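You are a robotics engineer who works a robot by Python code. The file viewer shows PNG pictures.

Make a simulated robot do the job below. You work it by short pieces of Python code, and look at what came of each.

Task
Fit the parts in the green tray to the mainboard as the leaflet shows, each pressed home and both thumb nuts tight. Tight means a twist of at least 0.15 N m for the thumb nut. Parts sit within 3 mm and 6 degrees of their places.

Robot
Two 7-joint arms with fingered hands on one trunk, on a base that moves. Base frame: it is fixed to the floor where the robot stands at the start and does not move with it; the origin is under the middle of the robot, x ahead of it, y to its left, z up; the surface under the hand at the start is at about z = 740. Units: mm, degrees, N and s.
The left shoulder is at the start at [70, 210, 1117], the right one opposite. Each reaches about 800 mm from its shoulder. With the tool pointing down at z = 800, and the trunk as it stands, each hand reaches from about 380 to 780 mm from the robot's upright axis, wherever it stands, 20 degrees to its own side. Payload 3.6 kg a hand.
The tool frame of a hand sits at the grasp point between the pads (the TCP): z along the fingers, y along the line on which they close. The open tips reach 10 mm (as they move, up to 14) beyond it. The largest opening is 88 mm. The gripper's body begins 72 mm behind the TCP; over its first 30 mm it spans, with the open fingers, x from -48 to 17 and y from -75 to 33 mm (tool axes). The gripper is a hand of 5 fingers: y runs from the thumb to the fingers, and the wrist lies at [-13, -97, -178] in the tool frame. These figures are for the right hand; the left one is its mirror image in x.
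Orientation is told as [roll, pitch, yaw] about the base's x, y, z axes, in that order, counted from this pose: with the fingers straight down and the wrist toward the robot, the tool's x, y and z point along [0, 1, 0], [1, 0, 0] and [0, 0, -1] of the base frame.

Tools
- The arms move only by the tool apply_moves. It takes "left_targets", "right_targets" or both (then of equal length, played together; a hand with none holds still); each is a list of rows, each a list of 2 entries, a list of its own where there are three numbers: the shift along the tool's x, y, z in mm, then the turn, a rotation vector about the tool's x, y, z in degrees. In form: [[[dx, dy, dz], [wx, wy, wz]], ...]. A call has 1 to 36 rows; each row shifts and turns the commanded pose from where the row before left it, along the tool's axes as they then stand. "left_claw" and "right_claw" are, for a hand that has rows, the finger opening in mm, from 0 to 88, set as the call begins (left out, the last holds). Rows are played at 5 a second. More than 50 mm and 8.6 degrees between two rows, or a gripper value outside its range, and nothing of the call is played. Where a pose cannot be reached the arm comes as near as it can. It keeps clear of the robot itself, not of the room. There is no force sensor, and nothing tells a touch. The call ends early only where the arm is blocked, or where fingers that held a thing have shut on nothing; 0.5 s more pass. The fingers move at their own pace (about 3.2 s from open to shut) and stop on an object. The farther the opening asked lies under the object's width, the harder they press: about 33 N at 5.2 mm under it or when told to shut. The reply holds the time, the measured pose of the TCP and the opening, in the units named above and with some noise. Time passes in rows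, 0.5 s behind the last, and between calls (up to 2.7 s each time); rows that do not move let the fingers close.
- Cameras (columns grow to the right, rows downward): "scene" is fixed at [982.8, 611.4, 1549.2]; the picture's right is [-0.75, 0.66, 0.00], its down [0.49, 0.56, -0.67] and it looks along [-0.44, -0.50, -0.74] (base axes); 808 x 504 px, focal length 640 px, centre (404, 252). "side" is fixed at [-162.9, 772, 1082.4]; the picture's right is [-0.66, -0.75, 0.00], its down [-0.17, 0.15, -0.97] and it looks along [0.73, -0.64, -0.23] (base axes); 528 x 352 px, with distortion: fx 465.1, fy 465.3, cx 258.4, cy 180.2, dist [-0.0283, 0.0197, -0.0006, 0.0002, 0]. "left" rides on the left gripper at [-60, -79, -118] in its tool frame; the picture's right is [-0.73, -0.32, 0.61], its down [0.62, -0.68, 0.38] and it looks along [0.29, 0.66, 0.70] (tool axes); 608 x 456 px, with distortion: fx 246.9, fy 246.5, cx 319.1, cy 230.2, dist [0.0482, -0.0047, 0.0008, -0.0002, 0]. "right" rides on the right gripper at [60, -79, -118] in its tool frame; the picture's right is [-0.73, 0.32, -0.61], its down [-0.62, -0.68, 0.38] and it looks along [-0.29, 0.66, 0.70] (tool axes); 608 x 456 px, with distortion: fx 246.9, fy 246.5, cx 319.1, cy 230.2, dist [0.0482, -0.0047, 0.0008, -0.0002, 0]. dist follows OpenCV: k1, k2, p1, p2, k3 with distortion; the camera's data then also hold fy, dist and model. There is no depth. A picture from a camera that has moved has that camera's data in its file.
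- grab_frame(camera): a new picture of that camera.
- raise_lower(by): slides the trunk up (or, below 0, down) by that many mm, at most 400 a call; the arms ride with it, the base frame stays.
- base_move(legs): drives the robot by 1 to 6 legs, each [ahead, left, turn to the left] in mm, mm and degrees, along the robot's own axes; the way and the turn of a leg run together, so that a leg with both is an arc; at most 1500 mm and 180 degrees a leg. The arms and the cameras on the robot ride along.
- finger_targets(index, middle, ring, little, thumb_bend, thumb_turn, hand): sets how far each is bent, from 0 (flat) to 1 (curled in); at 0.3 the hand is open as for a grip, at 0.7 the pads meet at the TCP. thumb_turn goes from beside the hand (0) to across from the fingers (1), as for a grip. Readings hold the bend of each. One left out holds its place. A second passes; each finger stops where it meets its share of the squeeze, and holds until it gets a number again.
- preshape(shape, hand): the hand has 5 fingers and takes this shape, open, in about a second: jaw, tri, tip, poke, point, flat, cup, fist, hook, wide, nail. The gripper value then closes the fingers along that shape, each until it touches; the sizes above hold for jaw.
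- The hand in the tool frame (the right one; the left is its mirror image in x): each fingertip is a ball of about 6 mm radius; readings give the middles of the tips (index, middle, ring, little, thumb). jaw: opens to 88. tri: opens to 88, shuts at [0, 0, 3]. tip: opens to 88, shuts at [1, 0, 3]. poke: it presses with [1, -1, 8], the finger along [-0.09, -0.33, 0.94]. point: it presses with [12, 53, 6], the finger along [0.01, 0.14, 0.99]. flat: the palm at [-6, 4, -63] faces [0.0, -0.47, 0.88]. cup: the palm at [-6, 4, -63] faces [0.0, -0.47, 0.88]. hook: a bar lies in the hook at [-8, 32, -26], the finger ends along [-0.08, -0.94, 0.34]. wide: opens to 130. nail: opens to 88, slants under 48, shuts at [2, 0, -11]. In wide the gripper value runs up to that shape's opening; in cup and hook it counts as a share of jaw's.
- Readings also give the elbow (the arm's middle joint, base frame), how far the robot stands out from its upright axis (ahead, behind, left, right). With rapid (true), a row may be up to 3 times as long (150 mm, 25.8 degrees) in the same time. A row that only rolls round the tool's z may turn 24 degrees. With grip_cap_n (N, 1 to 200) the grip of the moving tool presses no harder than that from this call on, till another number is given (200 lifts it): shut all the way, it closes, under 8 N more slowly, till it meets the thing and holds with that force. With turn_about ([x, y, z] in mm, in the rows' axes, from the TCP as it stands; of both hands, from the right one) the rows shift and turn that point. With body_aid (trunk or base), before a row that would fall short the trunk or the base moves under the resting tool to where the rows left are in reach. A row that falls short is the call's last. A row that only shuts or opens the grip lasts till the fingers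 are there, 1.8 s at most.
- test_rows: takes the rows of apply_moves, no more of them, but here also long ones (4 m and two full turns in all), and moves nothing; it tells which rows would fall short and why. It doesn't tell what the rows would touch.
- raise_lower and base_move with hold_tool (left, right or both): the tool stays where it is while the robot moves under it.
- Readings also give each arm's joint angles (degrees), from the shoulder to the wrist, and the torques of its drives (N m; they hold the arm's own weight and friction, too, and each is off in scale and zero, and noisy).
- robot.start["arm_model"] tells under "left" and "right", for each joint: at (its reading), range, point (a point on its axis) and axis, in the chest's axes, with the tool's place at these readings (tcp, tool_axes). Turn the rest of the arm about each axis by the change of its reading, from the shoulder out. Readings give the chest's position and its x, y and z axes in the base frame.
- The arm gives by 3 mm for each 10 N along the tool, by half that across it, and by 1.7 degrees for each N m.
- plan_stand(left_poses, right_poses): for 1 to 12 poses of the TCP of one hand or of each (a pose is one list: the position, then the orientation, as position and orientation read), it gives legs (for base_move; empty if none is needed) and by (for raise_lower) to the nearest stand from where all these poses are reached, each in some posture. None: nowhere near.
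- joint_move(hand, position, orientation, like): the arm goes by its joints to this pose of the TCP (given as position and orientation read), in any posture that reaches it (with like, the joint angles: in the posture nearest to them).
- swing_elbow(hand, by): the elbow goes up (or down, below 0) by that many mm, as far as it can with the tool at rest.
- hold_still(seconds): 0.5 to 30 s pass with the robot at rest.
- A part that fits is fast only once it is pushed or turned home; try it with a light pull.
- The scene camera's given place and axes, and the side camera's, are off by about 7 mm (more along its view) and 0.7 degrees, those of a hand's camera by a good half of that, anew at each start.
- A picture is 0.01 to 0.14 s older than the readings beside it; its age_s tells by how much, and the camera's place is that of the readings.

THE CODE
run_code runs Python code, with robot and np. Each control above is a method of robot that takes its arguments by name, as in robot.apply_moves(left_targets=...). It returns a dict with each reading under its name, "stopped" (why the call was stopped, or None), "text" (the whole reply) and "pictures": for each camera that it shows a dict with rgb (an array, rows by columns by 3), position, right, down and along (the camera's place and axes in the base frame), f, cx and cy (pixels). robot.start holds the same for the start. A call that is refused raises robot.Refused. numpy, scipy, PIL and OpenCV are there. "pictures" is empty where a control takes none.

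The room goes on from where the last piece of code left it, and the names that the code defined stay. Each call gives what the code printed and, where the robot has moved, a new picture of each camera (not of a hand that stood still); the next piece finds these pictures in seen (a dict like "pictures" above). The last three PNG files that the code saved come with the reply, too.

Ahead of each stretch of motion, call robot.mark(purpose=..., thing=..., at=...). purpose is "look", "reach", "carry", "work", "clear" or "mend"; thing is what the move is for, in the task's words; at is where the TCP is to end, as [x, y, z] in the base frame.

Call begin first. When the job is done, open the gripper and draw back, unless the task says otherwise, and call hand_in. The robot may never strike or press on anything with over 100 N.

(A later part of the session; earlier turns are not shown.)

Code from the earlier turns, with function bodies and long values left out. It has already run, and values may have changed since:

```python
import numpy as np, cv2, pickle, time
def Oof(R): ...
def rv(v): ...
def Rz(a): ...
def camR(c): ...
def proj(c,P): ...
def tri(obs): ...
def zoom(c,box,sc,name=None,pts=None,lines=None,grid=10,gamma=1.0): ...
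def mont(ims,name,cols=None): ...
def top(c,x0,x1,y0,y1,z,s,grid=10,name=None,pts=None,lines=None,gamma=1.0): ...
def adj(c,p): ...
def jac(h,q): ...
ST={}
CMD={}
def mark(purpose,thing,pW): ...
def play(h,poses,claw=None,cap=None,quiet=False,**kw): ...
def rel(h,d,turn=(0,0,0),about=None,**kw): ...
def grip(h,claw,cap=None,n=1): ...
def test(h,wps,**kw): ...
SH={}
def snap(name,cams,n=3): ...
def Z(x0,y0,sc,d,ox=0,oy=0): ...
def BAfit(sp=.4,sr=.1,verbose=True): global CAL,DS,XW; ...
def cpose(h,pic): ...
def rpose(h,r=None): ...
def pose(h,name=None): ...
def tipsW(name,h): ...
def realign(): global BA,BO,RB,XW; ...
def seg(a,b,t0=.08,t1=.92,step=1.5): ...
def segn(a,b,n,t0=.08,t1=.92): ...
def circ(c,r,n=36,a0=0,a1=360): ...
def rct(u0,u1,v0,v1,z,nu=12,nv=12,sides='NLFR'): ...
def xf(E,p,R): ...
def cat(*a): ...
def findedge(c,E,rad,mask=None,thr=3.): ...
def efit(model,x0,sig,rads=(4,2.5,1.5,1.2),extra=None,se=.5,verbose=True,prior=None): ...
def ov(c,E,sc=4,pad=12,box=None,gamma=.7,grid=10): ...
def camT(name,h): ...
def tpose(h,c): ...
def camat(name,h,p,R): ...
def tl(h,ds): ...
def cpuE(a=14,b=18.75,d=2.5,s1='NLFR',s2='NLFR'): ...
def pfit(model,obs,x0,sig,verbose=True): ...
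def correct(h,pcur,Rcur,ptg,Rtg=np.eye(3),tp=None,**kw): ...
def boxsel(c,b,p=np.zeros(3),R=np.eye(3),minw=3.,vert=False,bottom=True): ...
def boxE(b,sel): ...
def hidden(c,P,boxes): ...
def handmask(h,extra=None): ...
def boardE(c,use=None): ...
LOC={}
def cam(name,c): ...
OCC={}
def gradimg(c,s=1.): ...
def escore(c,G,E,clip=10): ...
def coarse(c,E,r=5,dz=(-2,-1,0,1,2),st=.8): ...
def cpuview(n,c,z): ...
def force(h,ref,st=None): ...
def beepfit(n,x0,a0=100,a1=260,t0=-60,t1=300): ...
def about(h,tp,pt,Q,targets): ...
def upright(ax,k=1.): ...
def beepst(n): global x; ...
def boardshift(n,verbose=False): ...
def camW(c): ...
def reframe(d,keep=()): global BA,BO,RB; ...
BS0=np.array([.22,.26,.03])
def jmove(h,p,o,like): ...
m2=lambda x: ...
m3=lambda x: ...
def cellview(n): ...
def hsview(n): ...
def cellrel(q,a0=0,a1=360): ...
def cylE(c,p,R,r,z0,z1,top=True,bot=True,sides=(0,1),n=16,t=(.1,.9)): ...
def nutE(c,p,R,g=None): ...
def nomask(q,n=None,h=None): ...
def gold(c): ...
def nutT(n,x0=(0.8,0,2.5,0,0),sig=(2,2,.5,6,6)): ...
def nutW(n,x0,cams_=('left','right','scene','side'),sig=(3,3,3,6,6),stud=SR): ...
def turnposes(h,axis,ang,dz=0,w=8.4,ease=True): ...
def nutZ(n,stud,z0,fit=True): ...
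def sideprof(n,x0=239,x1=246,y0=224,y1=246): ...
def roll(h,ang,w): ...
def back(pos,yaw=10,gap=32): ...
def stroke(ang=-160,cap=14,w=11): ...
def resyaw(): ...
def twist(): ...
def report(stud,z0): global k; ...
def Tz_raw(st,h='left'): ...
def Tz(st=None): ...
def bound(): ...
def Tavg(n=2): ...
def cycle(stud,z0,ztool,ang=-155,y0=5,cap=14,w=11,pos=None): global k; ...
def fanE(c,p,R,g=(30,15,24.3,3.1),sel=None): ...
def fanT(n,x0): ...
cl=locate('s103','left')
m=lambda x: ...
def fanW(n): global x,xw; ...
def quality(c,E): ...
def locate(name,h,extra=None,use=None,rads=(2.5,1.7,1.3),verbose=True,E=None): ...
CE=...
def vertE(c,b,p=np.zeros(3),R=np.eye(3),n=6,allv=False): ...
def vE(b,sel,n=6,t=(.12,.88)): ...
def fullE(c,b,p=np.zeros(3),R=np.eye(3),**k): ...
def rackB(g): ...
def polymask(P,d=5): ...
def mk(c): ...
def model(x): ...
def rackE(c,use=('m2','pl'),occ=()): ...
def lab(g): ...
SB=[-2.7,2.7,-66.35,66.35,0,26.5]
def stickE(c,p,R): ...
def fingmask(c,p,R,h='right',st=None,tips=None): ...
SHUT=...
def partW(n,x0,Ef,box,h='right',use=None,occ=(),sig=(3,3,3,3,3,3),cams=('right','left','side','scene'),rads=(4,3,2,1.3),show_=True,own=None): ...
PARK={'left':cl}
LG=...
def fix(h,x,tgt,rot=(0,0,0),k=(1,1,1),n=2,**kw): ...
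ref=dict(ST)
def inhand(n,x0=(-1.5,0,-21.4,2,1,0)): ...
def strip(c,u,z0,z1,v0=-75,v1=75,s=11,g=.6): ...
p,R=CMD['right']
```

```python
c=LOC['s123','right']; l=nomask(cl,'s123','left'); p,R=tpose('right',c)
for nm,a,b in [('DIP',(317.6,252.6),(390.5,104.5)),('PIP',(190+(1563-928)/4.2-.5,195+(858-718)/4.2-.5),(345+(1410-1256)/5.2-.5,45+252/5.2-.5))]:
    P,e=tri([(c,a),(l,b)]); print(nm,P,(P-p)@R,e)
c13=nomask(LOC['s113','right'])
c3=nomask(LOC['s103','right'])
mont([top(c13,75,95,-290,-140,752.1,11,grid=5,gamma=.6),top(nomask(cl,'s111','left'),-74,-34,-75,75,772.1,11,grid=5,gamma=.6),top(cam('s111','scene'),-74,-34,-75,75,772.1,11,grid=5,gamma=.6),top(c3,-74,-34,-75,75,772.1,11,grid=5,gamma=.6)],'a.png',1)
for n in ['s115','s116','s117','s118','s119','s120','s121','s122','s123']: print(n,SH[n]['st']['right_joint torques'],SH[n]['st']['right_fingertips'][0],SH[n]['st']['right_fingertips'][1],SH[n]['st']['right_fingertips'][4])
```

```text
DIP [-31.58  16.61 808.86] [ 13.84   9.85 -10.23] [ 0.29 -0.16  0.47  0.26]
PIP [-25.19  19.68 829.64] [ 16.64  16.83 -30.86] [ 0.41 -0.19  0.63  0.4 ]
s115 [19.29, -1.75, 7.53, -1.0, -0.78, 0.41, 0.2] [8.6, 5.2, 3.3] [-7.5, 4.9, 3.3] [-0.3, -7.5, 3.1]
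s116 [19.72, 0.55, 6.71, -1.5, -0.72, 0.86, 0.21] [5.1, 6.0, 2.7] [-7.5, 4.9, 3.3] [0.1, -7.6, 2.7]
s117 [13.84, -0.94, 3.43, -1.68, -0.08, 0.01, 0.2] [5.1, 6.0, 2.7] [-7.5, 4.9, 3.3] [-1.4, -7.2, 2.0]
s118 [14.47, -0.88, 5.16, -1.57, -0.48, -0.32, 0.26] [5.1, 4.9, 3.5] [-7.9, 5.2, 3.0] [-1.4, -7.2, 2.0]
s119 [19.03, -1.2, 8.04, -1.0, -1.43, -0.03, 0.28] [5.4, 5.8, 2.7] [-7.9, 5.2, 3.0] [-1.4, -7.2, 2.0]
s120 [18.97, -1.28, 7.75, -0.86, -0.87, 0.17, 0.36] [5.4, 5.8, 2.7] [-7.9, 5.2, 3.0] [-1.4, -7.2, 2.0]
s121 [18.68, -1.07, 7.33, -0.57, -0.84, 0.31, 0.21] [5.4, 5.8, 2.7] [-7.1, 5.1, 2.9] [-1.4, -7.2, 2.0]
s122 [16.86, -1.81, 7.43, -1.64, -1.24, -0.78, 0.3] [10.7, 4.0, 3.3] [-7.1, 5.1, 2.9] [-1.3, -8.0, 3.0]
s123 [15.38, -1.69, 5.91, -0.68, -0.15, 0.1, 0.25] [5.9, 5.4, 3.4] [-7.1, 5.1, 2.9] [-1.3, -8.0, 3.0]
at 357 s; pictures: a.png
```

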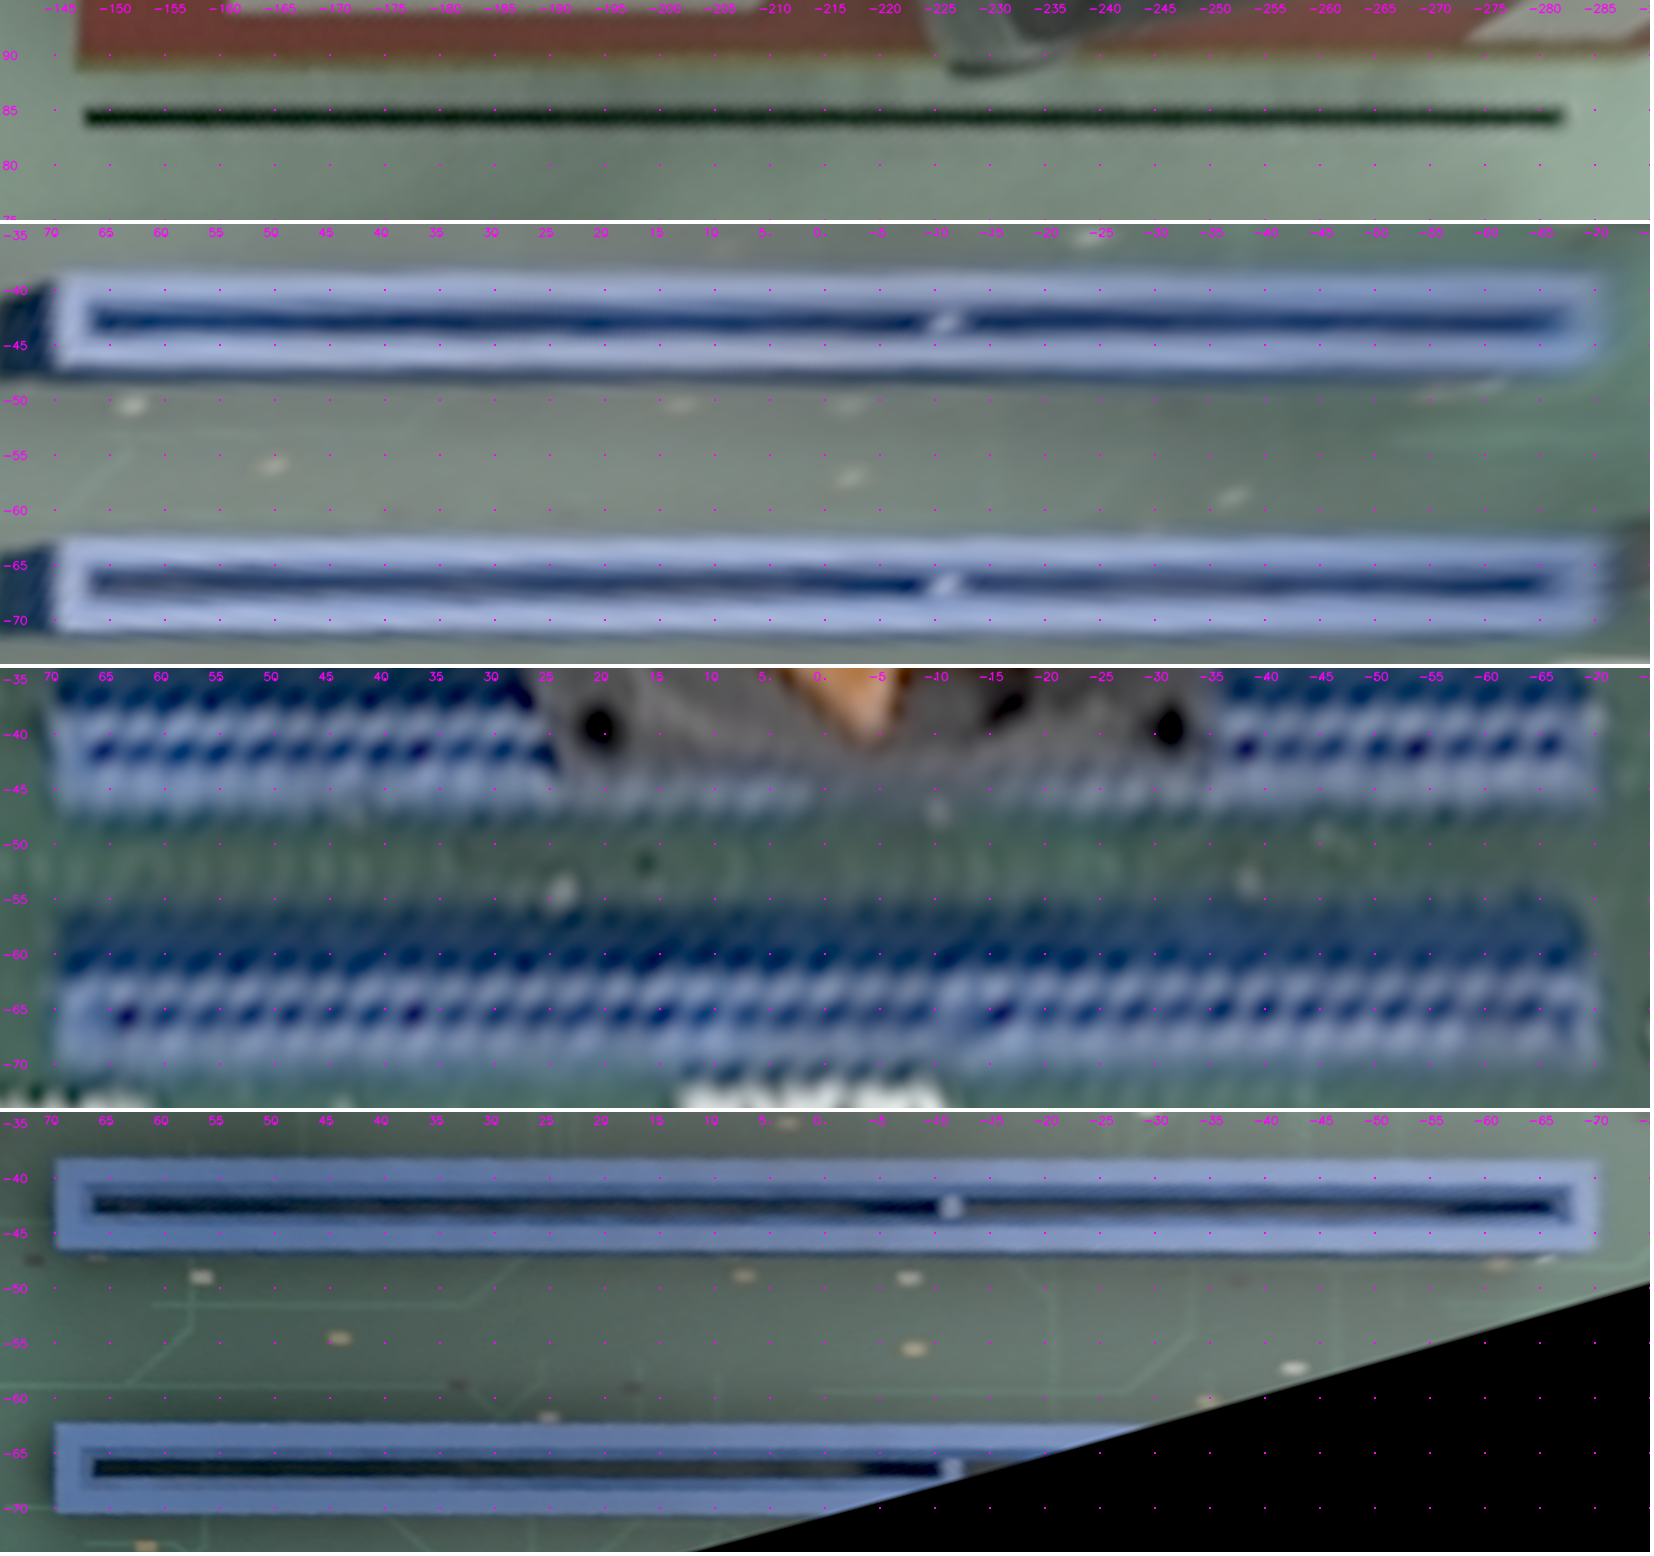

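```python
def rbox(c,b,p,R,minw=2.5):
    "edges of a box with rounded rims: returns f(b,r); silhouette edges and creases are drawn in by the rounding"
    o=(c['position']-p)@R; items=[]
    for ax in range(3):
        a1,a2=[a for a in range(3) if a!=ax]
        for i in (0,1):
            for j in (0,1):
                v1=(o[a1]-b[2*a1+i])*(2*i-1)>0; v2=(o[a2]-b[2*a2+j])*(2*j-1)>0
                if not(v1 or v2): continue
                A=np.zeros(3); A[a1]=b[2*a1+i]; A[a2]=b[2*a2+j]; B=A.copy(); A[ax]=b[2*ax]; B[ax]=b[2*ax+1]
                L=np.linalg.norm(np.diff(proj(c,np.array([A,B])@R.T+p),axis=0))
                if L<4: continue
                items.append((ax,a1,a2,i,j,v1 and v2,int(np.clip(L/3.5,2,28))))
    def f(b,r,crease=False):
        out=[]
        for ax,a1,a2,i,j,cr,n in items:
            if cr and not crease: continue
            A=np.zeros(3); A[a1]=b[2*a1+i]-(2*i-1)*r; A[a2]=b[2*a2+j]-(2*j-1)*r; B=A.copy(); A[ax]=b[2*ax]; B[ax]=b[2*ax+1]
            d=o-A; nn=np.zeros(3)
            if cr: nn[a1]=2*i-1; nn[a2]=2*j-1
            else:
                nn[a1]=-d[a2]; nn[a2]=d[a1]
                if nn[a1]*(2*i-1)+nn[a2]*(2*j-1)<0: nn=-nn
            nn*=r/np.linalg.norm(nn); e=min(.3,1.8/(B[ax]-A[ax])+.01); out.append(segn(A+nn,B+nn,n,e,1-e))
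        return cat(*out)
    return f
def redf(q):
    im=q['rgb'].astype(np.float32); q['feat']=np.dstack([im*.8,np.clip((im[...,0]-im[...,1])*1.2,-30,200)]); return q
XS0={'s114':[-44.65,-.49,786.25,1.91,1.68,-1.45],'s115':[-41.92,.87,779.15,.93,-.62,1.82],'s116':[-42.56,-.47,779,.94,1.12,.15],'s117':[-42.3,-1.13,777.52,-.41,1.55,.03],'s118':[-42.3,-1.14,777.4,-.36,1.7,.02],'s119':[-42.45,-1.06,777.6,-.17,1.6,.18],'s120':[-42.8,-.56,778.9,-2.3,1.24,-.05],'s121':[-42.9,-.49,779,-2.6,.62,-.08],'s122':[-42.07,-.24,778,-2,1.38,.52],'s123':[-42.8,.2,777.5,-1.8,-.5,.2]}
def views(n,h='right'):
    c=LOC[n,h]; p,R=tpose(h,c); out=[]
    for k in ('right','left','side','scene'):
        if k==h: q=nomask(c); q['mask']=SHUT
        else:
            q=nomask(PARK[k],n,k) if k in('left','right') else nomask(cam(n,k)); q['mask']=fingmask(q,p,R,h,SH[n]['st'])
        out.append(q)
    return out
def smodel(q,x0):
    p,R=np.array(x0[:3]),rv(x0[3:]); f=rbox(q,[-3,3,-66.5,66.5,0,26.5],p,R); near=((q['position']-p)@R)[0]<-60
    def g(G):
        E=f([-G[0],G[0],-G[1],G[1],0,G[2]],G[3])
        if near:
            L=lab(G[4:10]); L[:,0,0]=-G[0]-.1; E=cat(E,L)
        return E
    ok=~hidden(q,xf(g(SG),p,R)[:,0],list(OCC.values()))
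    return lambda G:g(G)[ok]
SG=np.r_[3,66.5,26.7,.8,LG]
VV={n:[(redf(q),smodel(q,XS0[n])) for q in views(n)] for n in XS0}
XS=dict(XS0); CA=np.zeros(12)
t0=time.time()
for it in range(3):
    for n in XS:
        M=[(adj(q,np.r_[CA[3*i:3*i+3],0,0,0]),g(SG)) for i,(q,g) in enumerate(VV[n])]
        XS[n]=efit(lambda x:[(q,xf(E,x[:3],rv(x[3:]))) for q,E in M],XS[n],[5]*6,rads=(2.5,1.7,1.3),verbose=it==2)
    if it==2: break
    ns=['s114','s116','s118','s121','s123']
    y=efit(lambda y:[(adj(q,np.r_[y[10+3*i:13+3*i],0,0,0]),xf(g(y[:10]),XS[n][:3]+y[22:25],rv(XS[n][3:]+y[25:28]))) for n in ns for i,(q,g) in enumerate(VV[n])],np.r_[SG,CA,np.zeros(6)],[1,1,1,.3]+[1]*6+[.05]*3+[.1]*3+[.3]*6+[1]*6,rads=(2,1.4),verbose=False,prior=np.r_[SG,np.zeros(18)])
    SG=y[:10]; CA=y[10:22]; print(y,time.time()-t0)
    for n in XS: XS[n]=XS[n]+y[22:28]
n='s123'; x=XS[n]; ims=[]
for i,(q,g) in enumerate(VV[n]):
    q=adj(q,np.r_[CA[3*i:3*i+3],0,0,0]); E=xf(g(SG),x[:3],rv(x[3:])); uv=proj(q,E[:,0]); w=max(np.ptp(uv[:,0]),np.ptp(uv[:,1]))+24; ims.append(ov(q,E,min(800/w,9),grid=0))
mont(ims,'a.png',2)
```

```text
[  2.98  66.41  27.13   0.78  14.81  55.21   7.55  20.01 -44.97 -58.47  -0.01   0.01  -0.    -0.05  -0.01   0.01  -0.16  -0.02  -0.06   0.08   0.01   0.01
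  -0.11   0.09  -0.35  -0.1    0.04  -0.07] 4.1666343212127686
[  3.01  66.41  27.23   0.88  14.82  55.21   7.65  20.13 -44.93 -58.39  -0.01   0.01  -0.    -0.06  -0.01   0.02  -0.15  -0.03  -0.05   0.08  -0.02   0.01
   0.01  -0.    -0.05  -0.01  -0.08  -0.01] 7.575799226760864
x [-44.15  -0.47 786.13   1.3    0.16  -1.64] 
  sd [0.09 0.09 0.12 0.14 0.28 0.07] [(90, 116, 0.12), (66, 110, 0.2), (60, 77, 0.11), (45, 56, 0.21)]
x [-41.66   0.86 778.75   0.76  -1.29   1.7 ] 
  sd [0.1  0.08 0.12 0.13 0.27 0.07] [(90, 116, 0.07), (41, 67, 0.25), (57, 76, 0.1), (40, 47, 0.15)]
x [-42.27  -0.49 778.71   0.58   0.38   0.05] 
  sd [0.1  0.09 0.12 0.14 0.29 0.07] [(90, 116, 0.09), (41, 68, 0.21), (62, 76, 0.14), (41, 49, 0.19)]
x [-42.2   -1.   777.38  -0.61   0.94   0.03] 
  sd [0.1  0.08 0.13 0.14 0.29 0.07] [(89, 116, 0.07), (43, 68, 0.3), (62, 78, 0.11), (36, 44, 0.15)]
x [-42.17  -1.07 777.28  -0.6    0.95   0.02] 
  sd [0.1  0.09 0.13 0.14 0.29 0.07] [(90, 116, 0.08), (40, 68, 0.29), (62, 78, 0.13), (36, 44, 0.19)]
x [-42.21  -1.03 777.33  -0.47   0.9    0.06] 
  sd [0.1  0.08 0.12 0.13 0.28 0.07] [(90, 116, 0.08), (42, 68, 0.3), (63, 77, 0.1), (36, 44, 0.15)]
x [-42.5   -0.62 778.69  -2.99   0.36  -0.24] 
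  sd [0.1  0.09 0.13 0.15 0.28 0.07] [(88, 116, 0.07), (42, 70, 0.25), (62, 78, 0.14), (43, 51, 0.18)]
x [-42.59  -0.57 778.85  -3.28  -0.3   -0.26] 
  sd [0.1  0.08 0.12 0.15 0.28 0.07] [(85, 115, 0.07), (43, 71, 0.23), (63, 78, 0.08), (44, 52, 0.2)]
x [-41.98  -0.07 777.9   -2.19   0.63   0.47] 
  sd [0.1  0.09 0.13 0.15 0.29 0.07] [(85, 115, 0.09), (43, 70, 0.27), (61, 78, 0.23), (37, 44, 0.12)]
x [-42.51   0.18 777.42  -1.84  -1.54   0.05] 
  sd [0.1  0.09 0.13 0.14 0.29 0.07] [(85, 115, 0.08), (43, 70, 0.26), (63, 78, 0.09), (34, 44, 0.16)]
at 357 s; pictures: a.png
```

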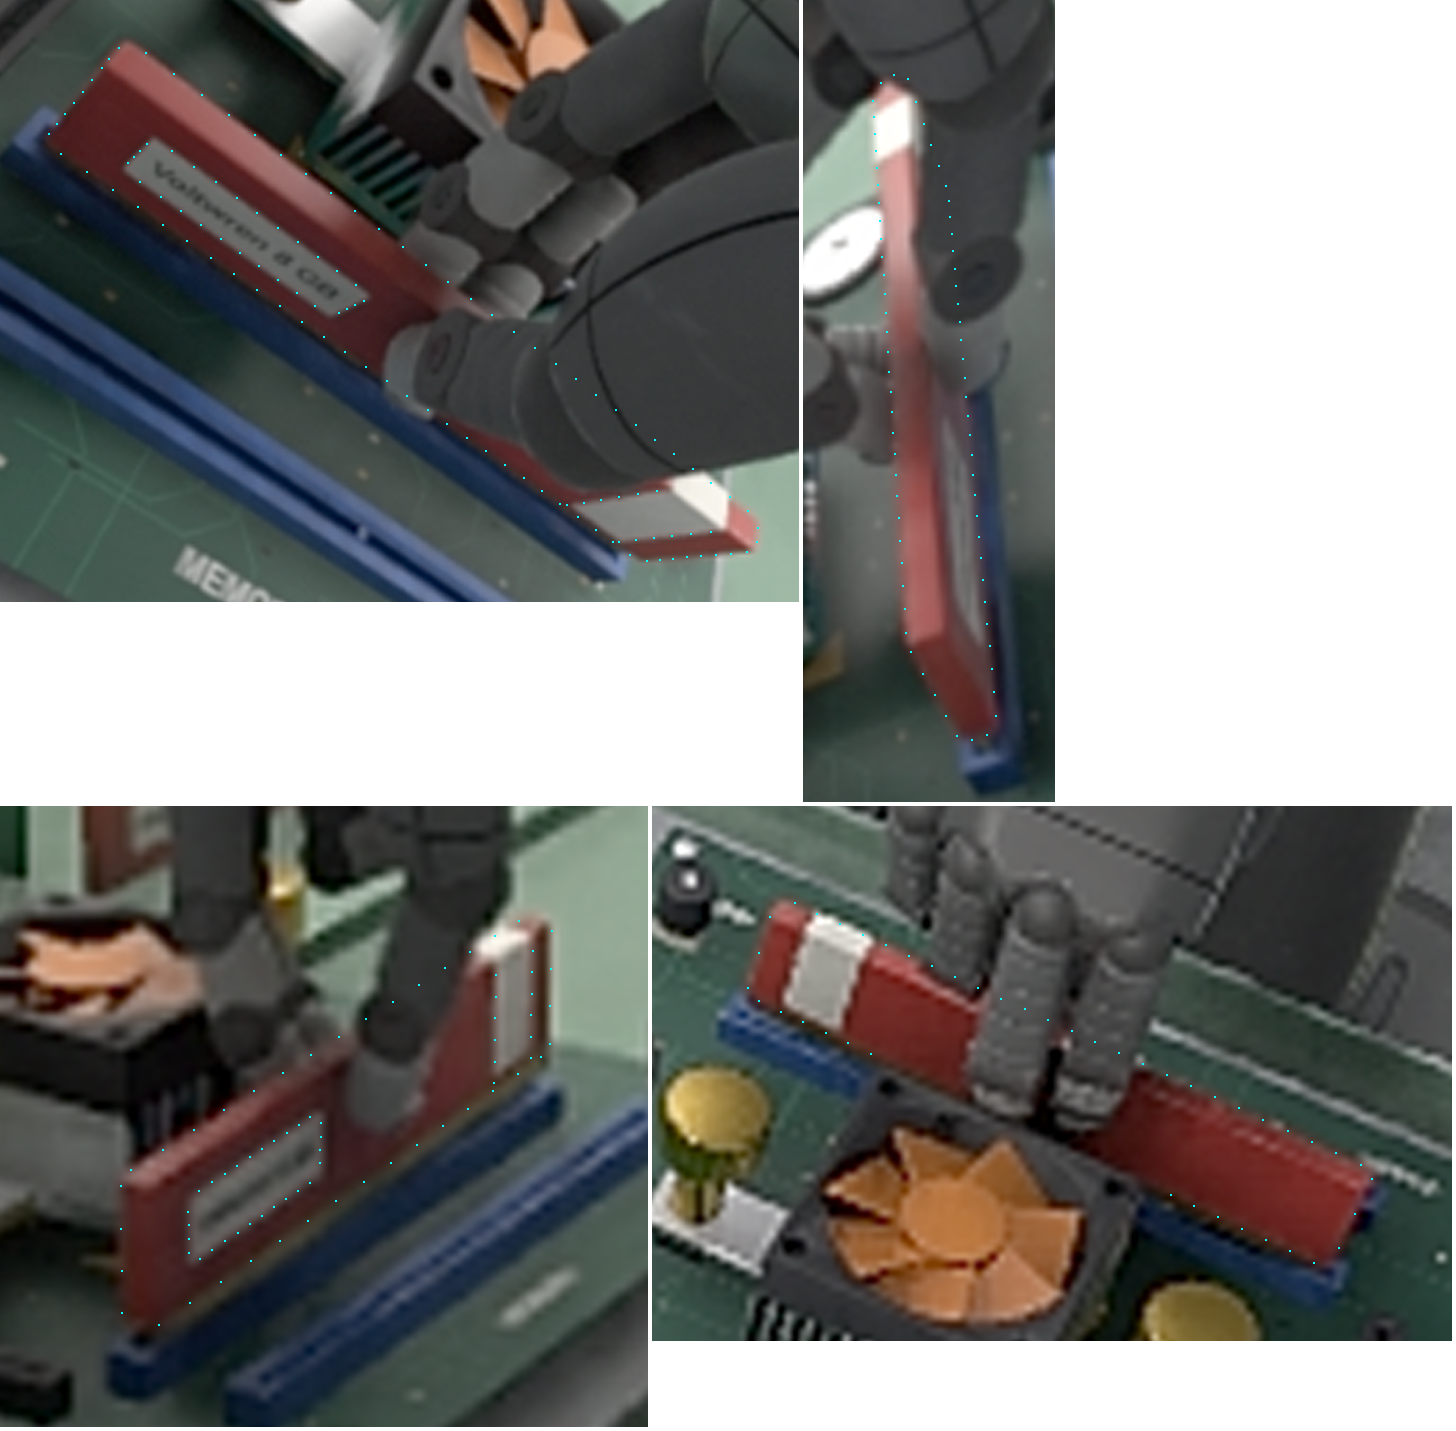

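```python
def stickW(n,x0,use=None,show_=True,occ=()):
    snap(n,['right','left','scene','side']); x0=np.array(x0,float)
    cor=np.array([[a,b,c] for a in(-3,3) for b in(-66.5,66.5) for c in(-6,27.2)])@rv(x0[3:]).T+x0[:3]
    c=locate(n,'right',[proj(cam(n,'right'),cor)],use=use,verbose=False); p,R=tpose('right',c)
    M=[(adj(redf(q),np.r_[CA[3*i:3*i+3],0,0,0]),smodel(q,x0)(SG)) for i,q in enumerate(views(n))]
    mod=lambda x:[(q,xf(E,x[:3],rv(x[3:]))) for q,E in M]; res=[]
    for d in ([0]*6,[0,0,2,0,0,0],[0,0,-2,0,0,0],[0,0,0,2,0,0],[0,0,0,-2,0,0]):
        x=efit(mod,x0+d,[5]*6,rads=(4,2.5,1.7,1.3),verbose=False); res.append((sum(quality(q,E) for q,E in mod(x)),x))
    x=efit(mod,max(res,key=lambda r:r[0])[1],[5]*6,rads=(1.7,1.3)); XS[n]=x; Q=rv(x[3:])
    print('  tool',p,Oof(R),'true-cmd',p-CMD['right'][0],'F',force('right',ref)); print('  tab ends',np.array([[0,66.5,-6],[0,0,-6],[0,-66.5,-6]])@Q.T+x[:3]+[0,0,6],'in hand',(x[:3]-p)@R)
    ims=[]
    for q,E in mod(x):
        uv=proj(q,E[:,0]); w=max(np.ptp(uv[:,0]),np.ptp(uv[:,1]))+24; ims.append(ov(q,E,min(520/w,9),grid=0))
    mont(ims,'a.png',4); return x
J,P_,Rt_=jac('right',ST['right_joint angles']); print((J.T*[1e-3,1e-3,1e-3,1,1,1]).round(2))
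xs=XS['s123']; mark('work','memory stick',CMD['right'][0]+[0,0,-8])
fix('right',xs,xs[:3]+[0,0,-2.5],k=(.9,0,0),n=2)
xs=stickW('s124',[-42.4,0,776,-.5,0,0])
```

```text
[[ 0.32 -0.    0.36  0.   -1.   -0.  ]
 [ 0.32 -0.36 -0.01 -0.03  0.   -1.  ]
 [-0.02  0.31  0.29  1.    0.09 -0.03]
 [-0.37  0.04 -0.03 -0.01  0.42  0.91]
 [-0.15 -0.09 -0.09 -0.26  0.87 -0.41]
 [ 0.09 -0.18  0.04 -0.69 -0.47 -0.55]
 [ 0.01  0.03  0.01  0.63 -0.01 -0.78]]
t=357.6 right p=[-42.     1.42 797.12] o=[ 1.02 -1.46 -0.29] gap=0.2 stop=None meas-cmd=[-0.7   1.37  2.09] drot=[-0.1   0.24  0.27]
   q [87.0, -3.4, -114.3, 101.1, -135.6, 81.2, -62.2] tau [13.37, -0.26, 3.68, -0.41, 0.54, 0.05, 0.14]
x [-42.58   0.09 776.76  -0.75  -3.23   0.08] 
  sd [0.11 0.09 0.14 0.15 0.31 0.08] [(82, 115, 0.1), (40, 68, 0.44), (62, 78, 0.12), (35, 44, 0.17)]
  tool [-41.69   2.13 797.43] [ 0.88 -1.75 -0.5 ] true-cmd [-0.39  2.07  2.41] F [-0.02  0.97 13.25 -0.08 -0.03  0.03]
  tab ends [[-42.3   66.51 775.9 ]
 [-42.24   0.01 776.77]
 [-42.17 -66.48 777.64]] in hand [-2.36 -1.5  20.6 ]
at 358 s; pictures: scene, side, a.png
```

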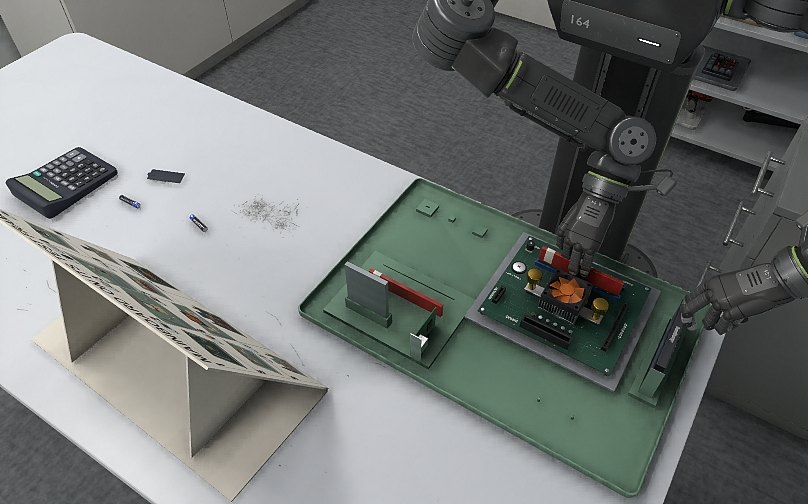

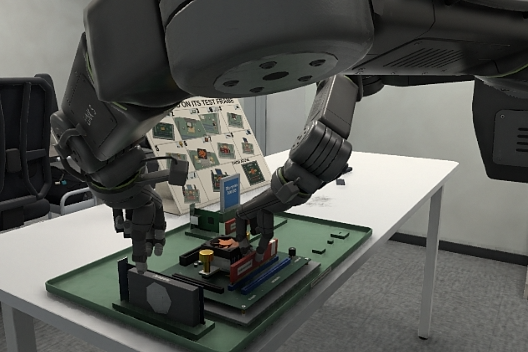

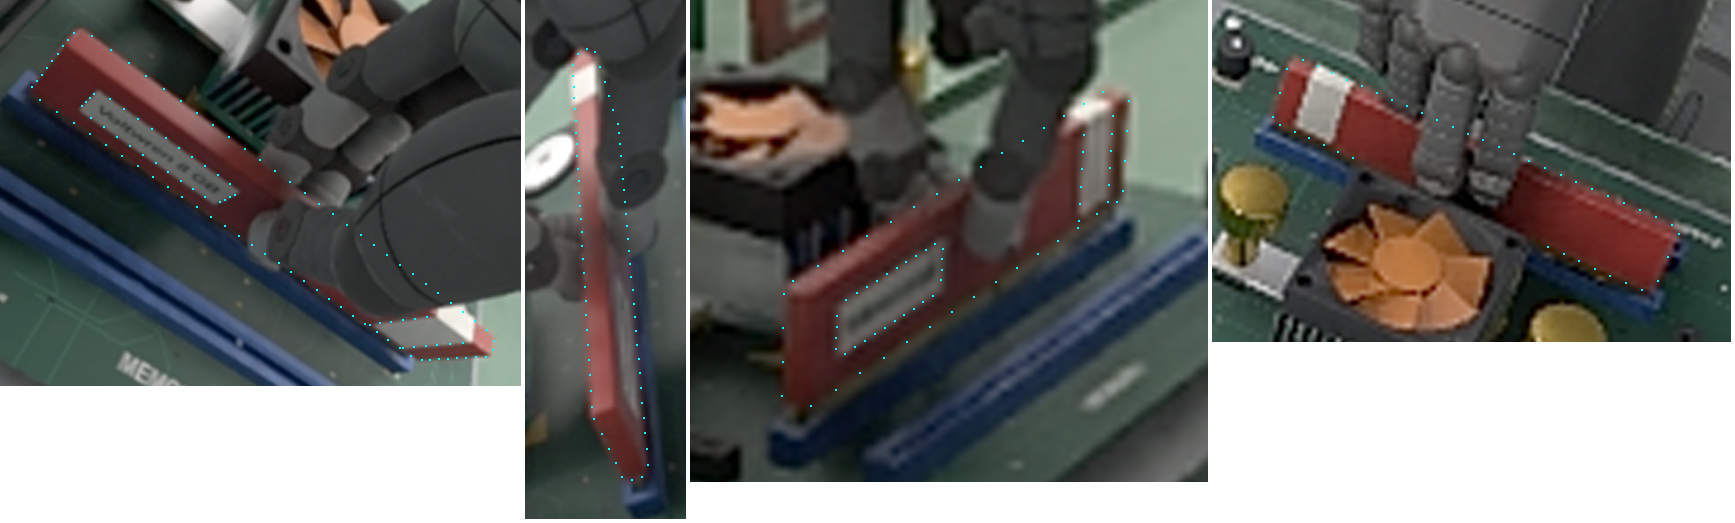

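```python
rel('right',[-.7,0,0],turn=(0,2.0,0),n=2)
xs=stickW('s125',[-42.5,0,775.5,-.5,-1,0])
```

```text
t=358.5 right p=[-41.69   1.28 796.34] o=[ 0.76  0.42 -0.07] gap=0.2 stop=None meas-cmd=[0.31 1.22 1.31] drot=[-0.34  0.12  0.5 ]
   q [86.2, -2.6, -112.5, 100.4, -134.1, 81.1, -64.9] tau [14.23, -1.84, 3.8, 0.54, 0.5, -0.41, 0.24]
x [-42.62   0.12 776.79  -0.69  -3.12   0.08] 
  sd [0.1  0.09 0.14 0.16 0.31 0.07] [(82, 114, 0.09), (37, 68, 0.41), (62, 78, 0.11), (34, 44, 0.19)]
  tool [-41.49   2.15 797.51] [ 0.67  0.18 -0.33] true-cmd [0.51 2.1  2.48] F [ 1.58 -1.33 13.17 -0.11  0.01  0.05]
  tab ends [[-42.36  66.55 775.99]
 [-42.29   0.05 776.8 ]
 [-42.22 -66.44 777.6 ]] in hand [-2.28 -1.05 20.7 ]
at 359 s; pictures: scene, side, a.png
```

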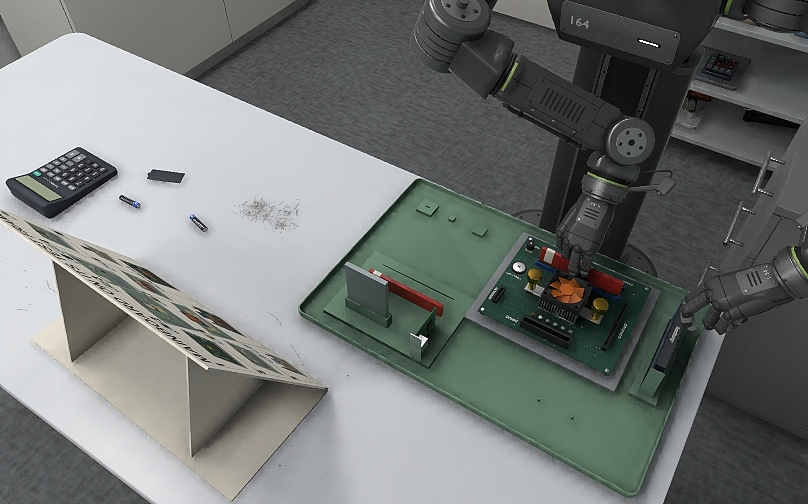

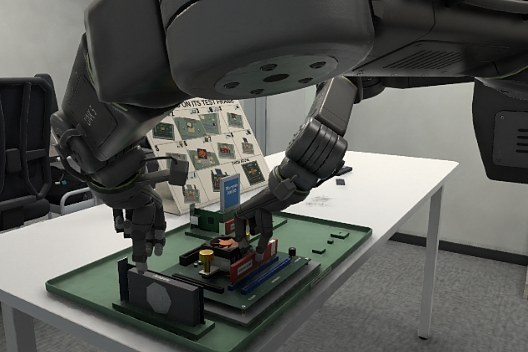

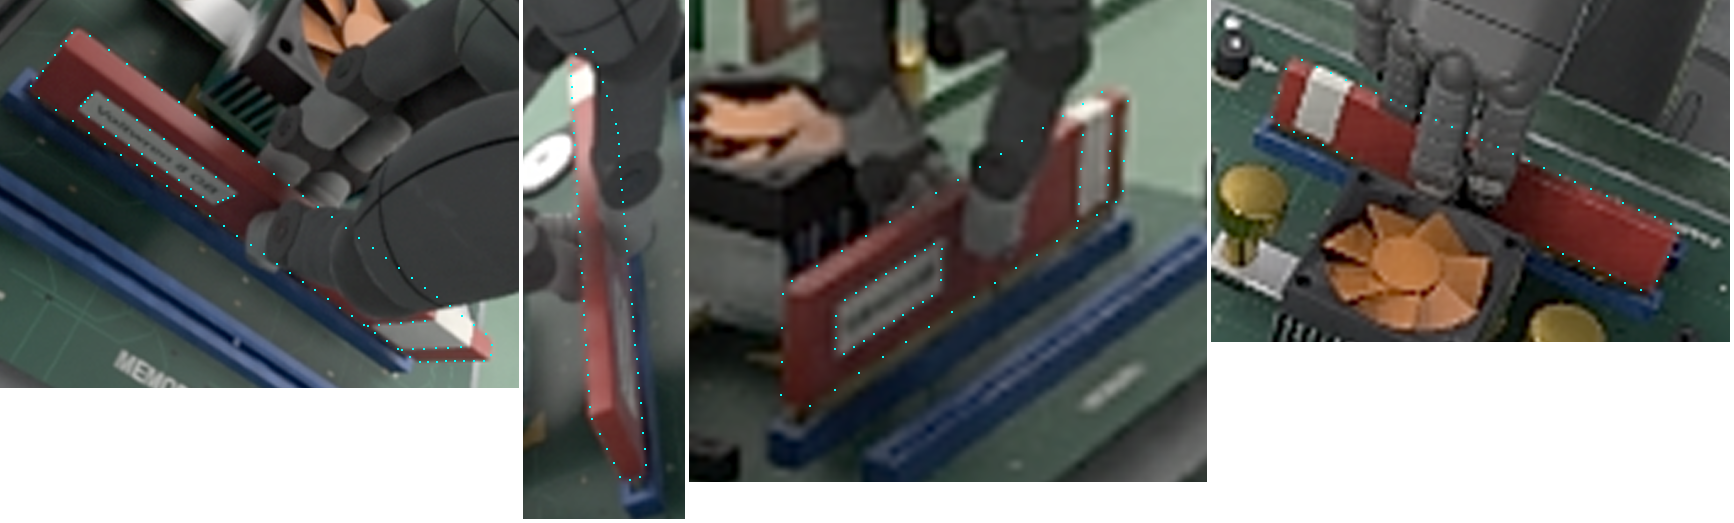

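```python
p,R=CMD['right']
play('right',[(p+[1.6,.2,0],R),(p+[1.8,.3,-2],R),(p+[1.8,.3,-4],R)])
xs=stickW('s126',[-42.5,0,775,-.5,-1,0])
```

```text
t=359.7 right p=[-41.63   0.81 796.19] o=[ 1.11  0.13 -0.57] gap=0.2 stop=None meas-cmd=[-1.43  0.46  5.16] drot=[ 0.01 -0.17 -0.  ]
   q [84.4, -2.0, -111.5, 99.9, -135.8, 81.9, -65.6] tau [10.81, -0.95, 2.15, -1.34, 0.3, -0.85, 0.23]
x [-42.77   0.21 776.41  -1.18  -3.95   0.14] 
  sd [0.11 0.09 0.15 0.17 0.32 0.08] [(85, 114, 0.09), (33, 68, 0.98), (61, 78, 0.16), (34, 44, 0.21)]
  tool [-40.86   1.46 796.7 ] [ 0.92 -0.1  -0.7 ] true-cmd [-0.66  1.11  5.68] F [-3.74 -4.86 23.06 -0.06  0.02 -0.  ]
  tab ends [[-42.47  66.57 775.05]
 [-42.35   0.09 776.43]
 [-42.24 -66.4  777.8 ]] in hand [-1.6  -1.93 20.27]
at 360 s; pictures: scene, side, a.png
```

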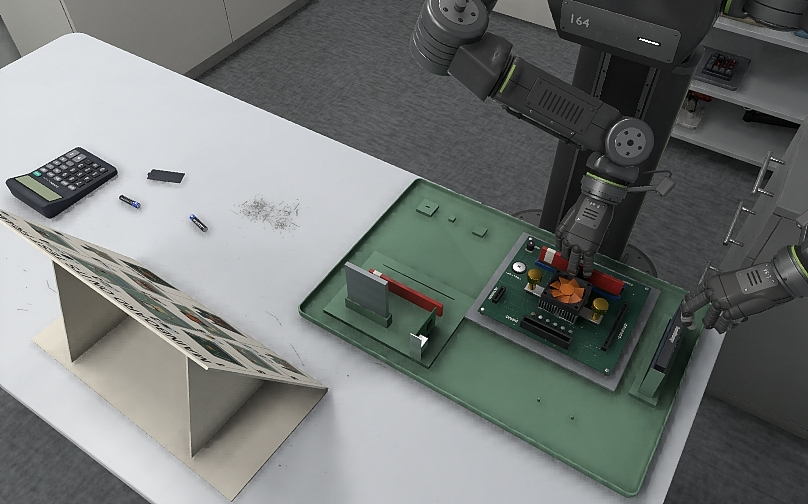

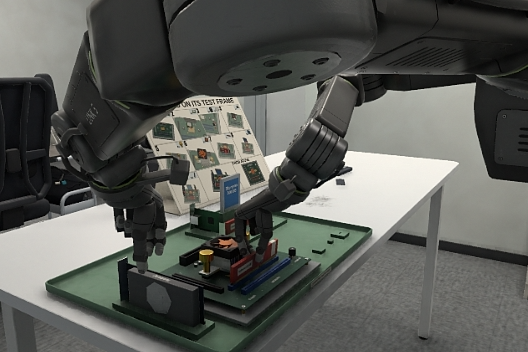

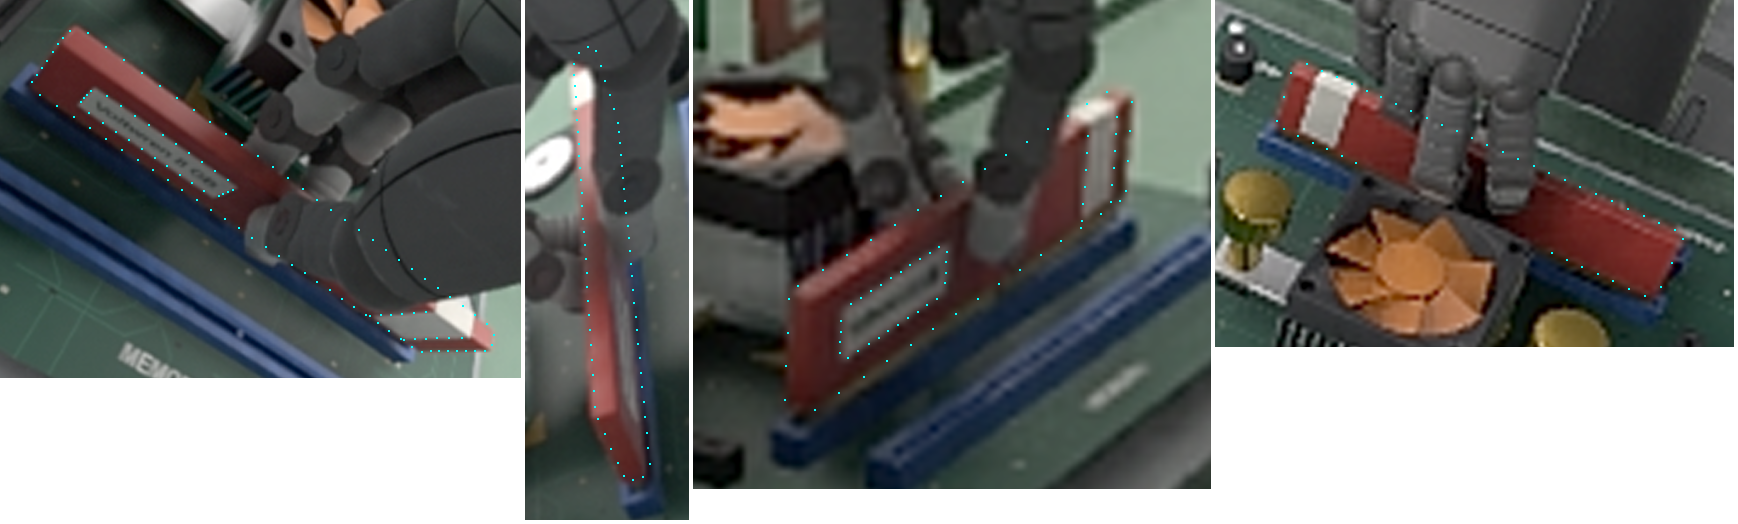

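```python
for n in ['s116','s120','s123','s124','s125','s126']:
    print(n,boardshift(n)-BS0,SH[n]['st']['chest position'],SH[n]['st']['robot x, y, heading'])
def parkloc(n,k,h,cor=None,verbose=False,use=None):
    q=nomask(PARK[k],n,k); p,R=tpose(h,LOC[n,h]); q['mask']=handmask(k,[proj(q,cor)] if cor is not None else None)|fingmask(q,p,R,h,SH[n]['st'])
    E=boardE(q,use)
    for kk,f in CE.items():
        e=f(q); E=cat(E,e[~hidden(q,e[:,0],[b for k2,b in OCC.items() if k2!=kk])])
    E=E[((E[:,0]-q['position'])@q['along'])>.5*np.linalg.norm(E[:,0]-q['position'],axis=1)]
    d=coarse(q,E,r=3.2)
    x=efit(lambda x:[(adj(q,x),E)],[*(-d@camR(q)),0,0,0],[1,1,1,.15,.15,.15],rads=(2.5,1.7,1.3),verbose=verbose,prior=np.zeros(6))
    LOC[n,k]=adj(q,x); return LOC[n,k]
def views(n,h='right'):
    c=LOC[n,h]; p,R=tpose(h,c); out=[]
    for k in ('right','left','side','scene'):
        if k==h: q=nomask(c); q['mask']=SHUT
        else: q=nomask(cam(n,k)); q['mask']=fingmask(q,p,R,h,SH[n]['st'])
        out.append(q)
    return out
def stickW(n,x0,use=None,show_=True,new=True):
    if new: snap(n,['right','left','scene','side'])
    x0=np.array(x0,float)
    cor=np.array([[a,b,c] for a in(-3,3) for b in(-66.5,66.5) for c in(-6,27.2)])@rv(x0[3:]).T+x0[:3]
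    c=locate(n,'right',[proj(cam(n,'right'),cor)],use=use,verbose=False); p,R=tpose('right',c)
    l=parkloc(n,'left','right',cor,use=use); print(n,'left cam moved',l['position']-PARK['left']['position'],'tray',boardshift(n)-BS0)
    M=[(adj(redf(q),np.r_[CA[3*i:3*i+3],0,0,0]),smodel(q,x0)(SG)) for i,q in enumerate(views(n))]
    mod=lambda x:[(q,xf(E,x[:3],rv(x[3:]))) for q,E in M]; res=[]
    for d in ([0]*6,[0,0,2,0,0,0],[0,0,-2,0,0,0],[0,0,0,2,0,0],[0,0,0,-2,0,0]):
        x=efit(mod,x0+d,[5]*6,rads=(4,2.5,1.7,1.3),verbose=False); res.append((sum(quality(q,E) for q,E in mod(x)),x))
    x=efit(mod,max(res,key=lambda r:r[0])[1],[5]*6,rads=(1.7,1.3)); XS[n]=x; Q=rv(x[3:])
    print('  tool',p,Oof(R),'true-cmd',p-SH[n]['cmd']['right'][0],'F',force('right',ref)); print('  tab ends',(np.array([[0,66.5,-6],[0,0,-6],[0,-66.5,-6]])@Q.T+x[:3]+[0,0,6]).ravel(),'in hand',(x[:3]-p)@R)
    ims=[]
    for q,E in mod(x):
        uv=proj(q,E[:,0]); w=max(np.ptp(uv[:,0]),np.ptp(uv[:,1]))+24; ims.append(ov(q,E,min(520/w,9),grid=0))
    mont(ims,'a.png',4); return x
for n in ['s118','s122','s123','s124','s125','s126']: xs=stickW(n,XS[n],new=False)
```

```text
s116 [-0.07 -0.01  0.02] [-9.7, 89.6, 1118.8] [-13.8, 84.6, 16.2]
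s120 [-0.1   0.    0.02] [-8.8, 88.3, 1119.3] [-13.7, 84.6, 16.2]
s123 [-0.05 -0.    0.01] [-9.6, 89.1, 1118.2] [-13.7, 84.7, 16.2]
s124 [-0.06  0.01  0.01] [-10.7, 88.9, 1117.4] [-13.8, 84.6, 16.2]
s125 [-0.12  0.    0.02] [-10.7, 88.3, 1116.1] [-13.8, 84.6, 16.2]
s126 [-0.09  0.03  0.01] [-11.7, 85.9, 1117.1] [-13.8, 84.6, 16.2]
s118 left cam moved [-0.54 -0.48  0.24] tray [-0.09 -0.02  0.01]
x [-42.21  -1.05 777.34  -0.54   0.94   0.06] 
  sd [0.1  0.09 0.12 0.13 0.28 0.07] [(90, 116, 0.08), (42, 68, 0.22), (62, 78, 0.12), (36, 44, 0.18)]
  tool [-40.72   1.27 798.45] [-2.88 -1.84 -0.42] true-cmd [0.2  0.47 2.37] F [-3.74 -4.86 23.06 -0.06  0.02 -0.  ]
  tab ends [-42.38  65.39 776.72 -42.31  -1.11 777.34 -42.23 -67.61 777.97] in hand [-1.27 -2.14 21.14]
s122 left cam moved [-0.47 -0.56  0.22] tray [-0.14  0.    0.03]
x [-42.01  -0.05 777.97  -2.11   0.58   0.53] 
  sd [0.1  0.09 0.13 0.15 0.29 0.07] [(85, 115, 0.09), (42, 70, 0.25), (61, 78, 0.21), (36, 44, 0.15)]
  tool [-39.96   1.77 799.29] [-0.97 -1.76 -0.37] true-cmd [0.04 0.53 1.27] F [-3.74 -4.86 23.06 -0.06  0.02 -0.  ]
  tab ends [-42.69  66.18 775.52 -42.07  -0.28 777.97 -41.44 -66.73 780.42] in hand [-1.47 -2.69 21.28]
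s123 left cam moved [-0.12  0.18  0.17] tray [-0.05 -0.    0.01]
x [-42.5    0.16 777.41  -1.86  -1.48   0.05] 
  sd [0.1  0.09 0.13 0.14 0.29 0.07] [(85, 115, 0.08), (43, 70, 0.26), (63, 78, 0.09), (35, 44, 0.16)]
  tool [-41.2    2.66 798.55] [-0.86 -1.66 -0.3 ] true-cmd [0.1  2.02 1.03] F [-3.74 -4.86 23.06 -0.06  0.02 -0.  ]
  tab ends [-42.38  66.43 775.26 -42.35  -0.03 777.42 -42.32 -66.5  779.58] in hand [-2.19 -1.91 21.13]
s124 left cam moved [-0.54 -0.04 -0.04] tray [-0.06  0.01  0.01]
x [-42.59   0.1  776.81  -0.66  -3.33   0.12] 
  sd [0.11 0.09 0.13 0.15 0.3  0.07] [(81, 114, 0.1), (41, 69, 0.34), (62, 78, 0.11), (35, 44, 0.14)]
  tool [-41.69   2.11 797.45] [ 0.89 -1.74 -0.5 ] true-cmd [-0.4   2.06  2.42] F [-3.74 -4.86 23.06 -0.06  0.02 -0.  ]
  tab ends [-42.36  66.52 776.05 -42.25   0.03 776.82 -42.13 -66.47 777.59] in hand [-2.35 -1.51 20.57]
s125 left cam moved [-0.48 -0.14 -0.06] tray [-0.12  0.    0.02]
x [-42.63   0.08 776.82  -0.69  -3.09   0.1 ] 
  sd [0.1  0.09 0.14 0.15 0.29 0.07] [(82, 114, 0.09), (39, 69, 0.33), (62, 78, 0.1), (34, 44, 0.17)]
  tool [-41.49   2.11 797.54] [ 0.68  0.19 -0.32] true-cmd [0.51 2.06 2.51] F [-3.74 -4.86 23.06 -0.06  0.02 -0.  ]
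  tab ends [-42.4   66.51 776.03 -42.31   0.01 776.83 -42.21 -66.48 777.63] in hand [-2.28 -1.06 20.69]
s126 left cam moved [-1.16 -0.52  0.45] tray [-0.09  0.03  0.01]
x [-42.72   0.22 776.43  -1.09  -4.23   0.13] 
  sd [0.1  0.08 0.14 0.16 0.29 0.07] [(86, 115, 0.09), (39, 70, 0.35), (61, 78, 0.14), (34, 44, 0.14)]
  tool [-40.86   1.44 796.71] [ 0.93 -0.1  -0.69] true-cmd [-0.66  1.09  5.68] F [-3.74 -4.86 23.06 -0.06  0.02 -0.  ]
  tab ends [-42.38  66.59 775.18 -42.28   0.11 776.44 -42.18 -66.38 777.71] in hand [-1.57 -1.88 20.25]
at 360 s; pictures: a.png
```

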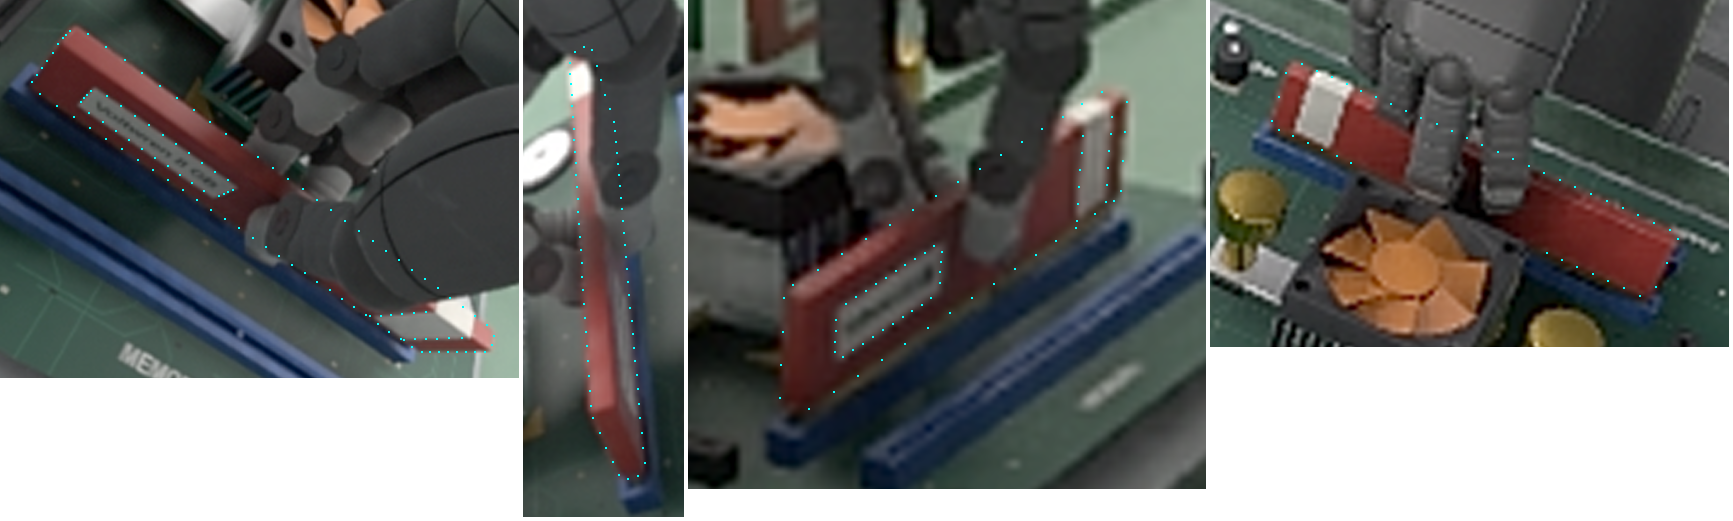

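```python
p,R=CMD['right']
play('right',[(p+[-1,-.2,4],R),(p+[-1.8,-.3,6.6],Rz(-1)@R),(p+[-2.3,-.3,6.6],Rz(-2)@R)])
xs=stickW('s127',[-42.6,0,776.5,-.7,-2,0])
```

```text
t=360.7 right p=[-43.8    0.7  797.77] o=[ 0.89  0.45 -2.41] gap=0.2 stop=None meas-cmd=[-1.31  0.64  0.15] drot=[-0.2   0.16  0.16]
   q [87.5, -3.5, -113.6, 100.3, -132.6, 81.3, -61.8] tau [15.83, -2.23, 7.26, -0.34, -0.37, -0.28, 0.21]
s127 left cam moved [ 0.15 -0.1  -0.14] tray [-0.07  0.02  0.01]
x [-42.7    0.26 776.38  -1.04  -4.3    0.15] 
  sd [0.1  0.09 0.14 0.16 0.29 0.07] [(79, 114, 0.09), (39, 69, 0.31), (62, 78, 0.13), (34, 44, 0.12)]
  tool [-41.83   1.12 797.48] [ 0.81  0.18 -2.58] true-cmd [ 0.67  1.07 -0.14] F [ 0.98 -2.26  4.88 -0.02 -0.03 -0.01]
  tab ends [-42.38  66.64 775.18 -42.25   0.15 776.39 -42.12 -66.34 777.61] in hand [-1.21 -0.76 21.1 ]
at 361 s; pictures: scene, side, a.png
```

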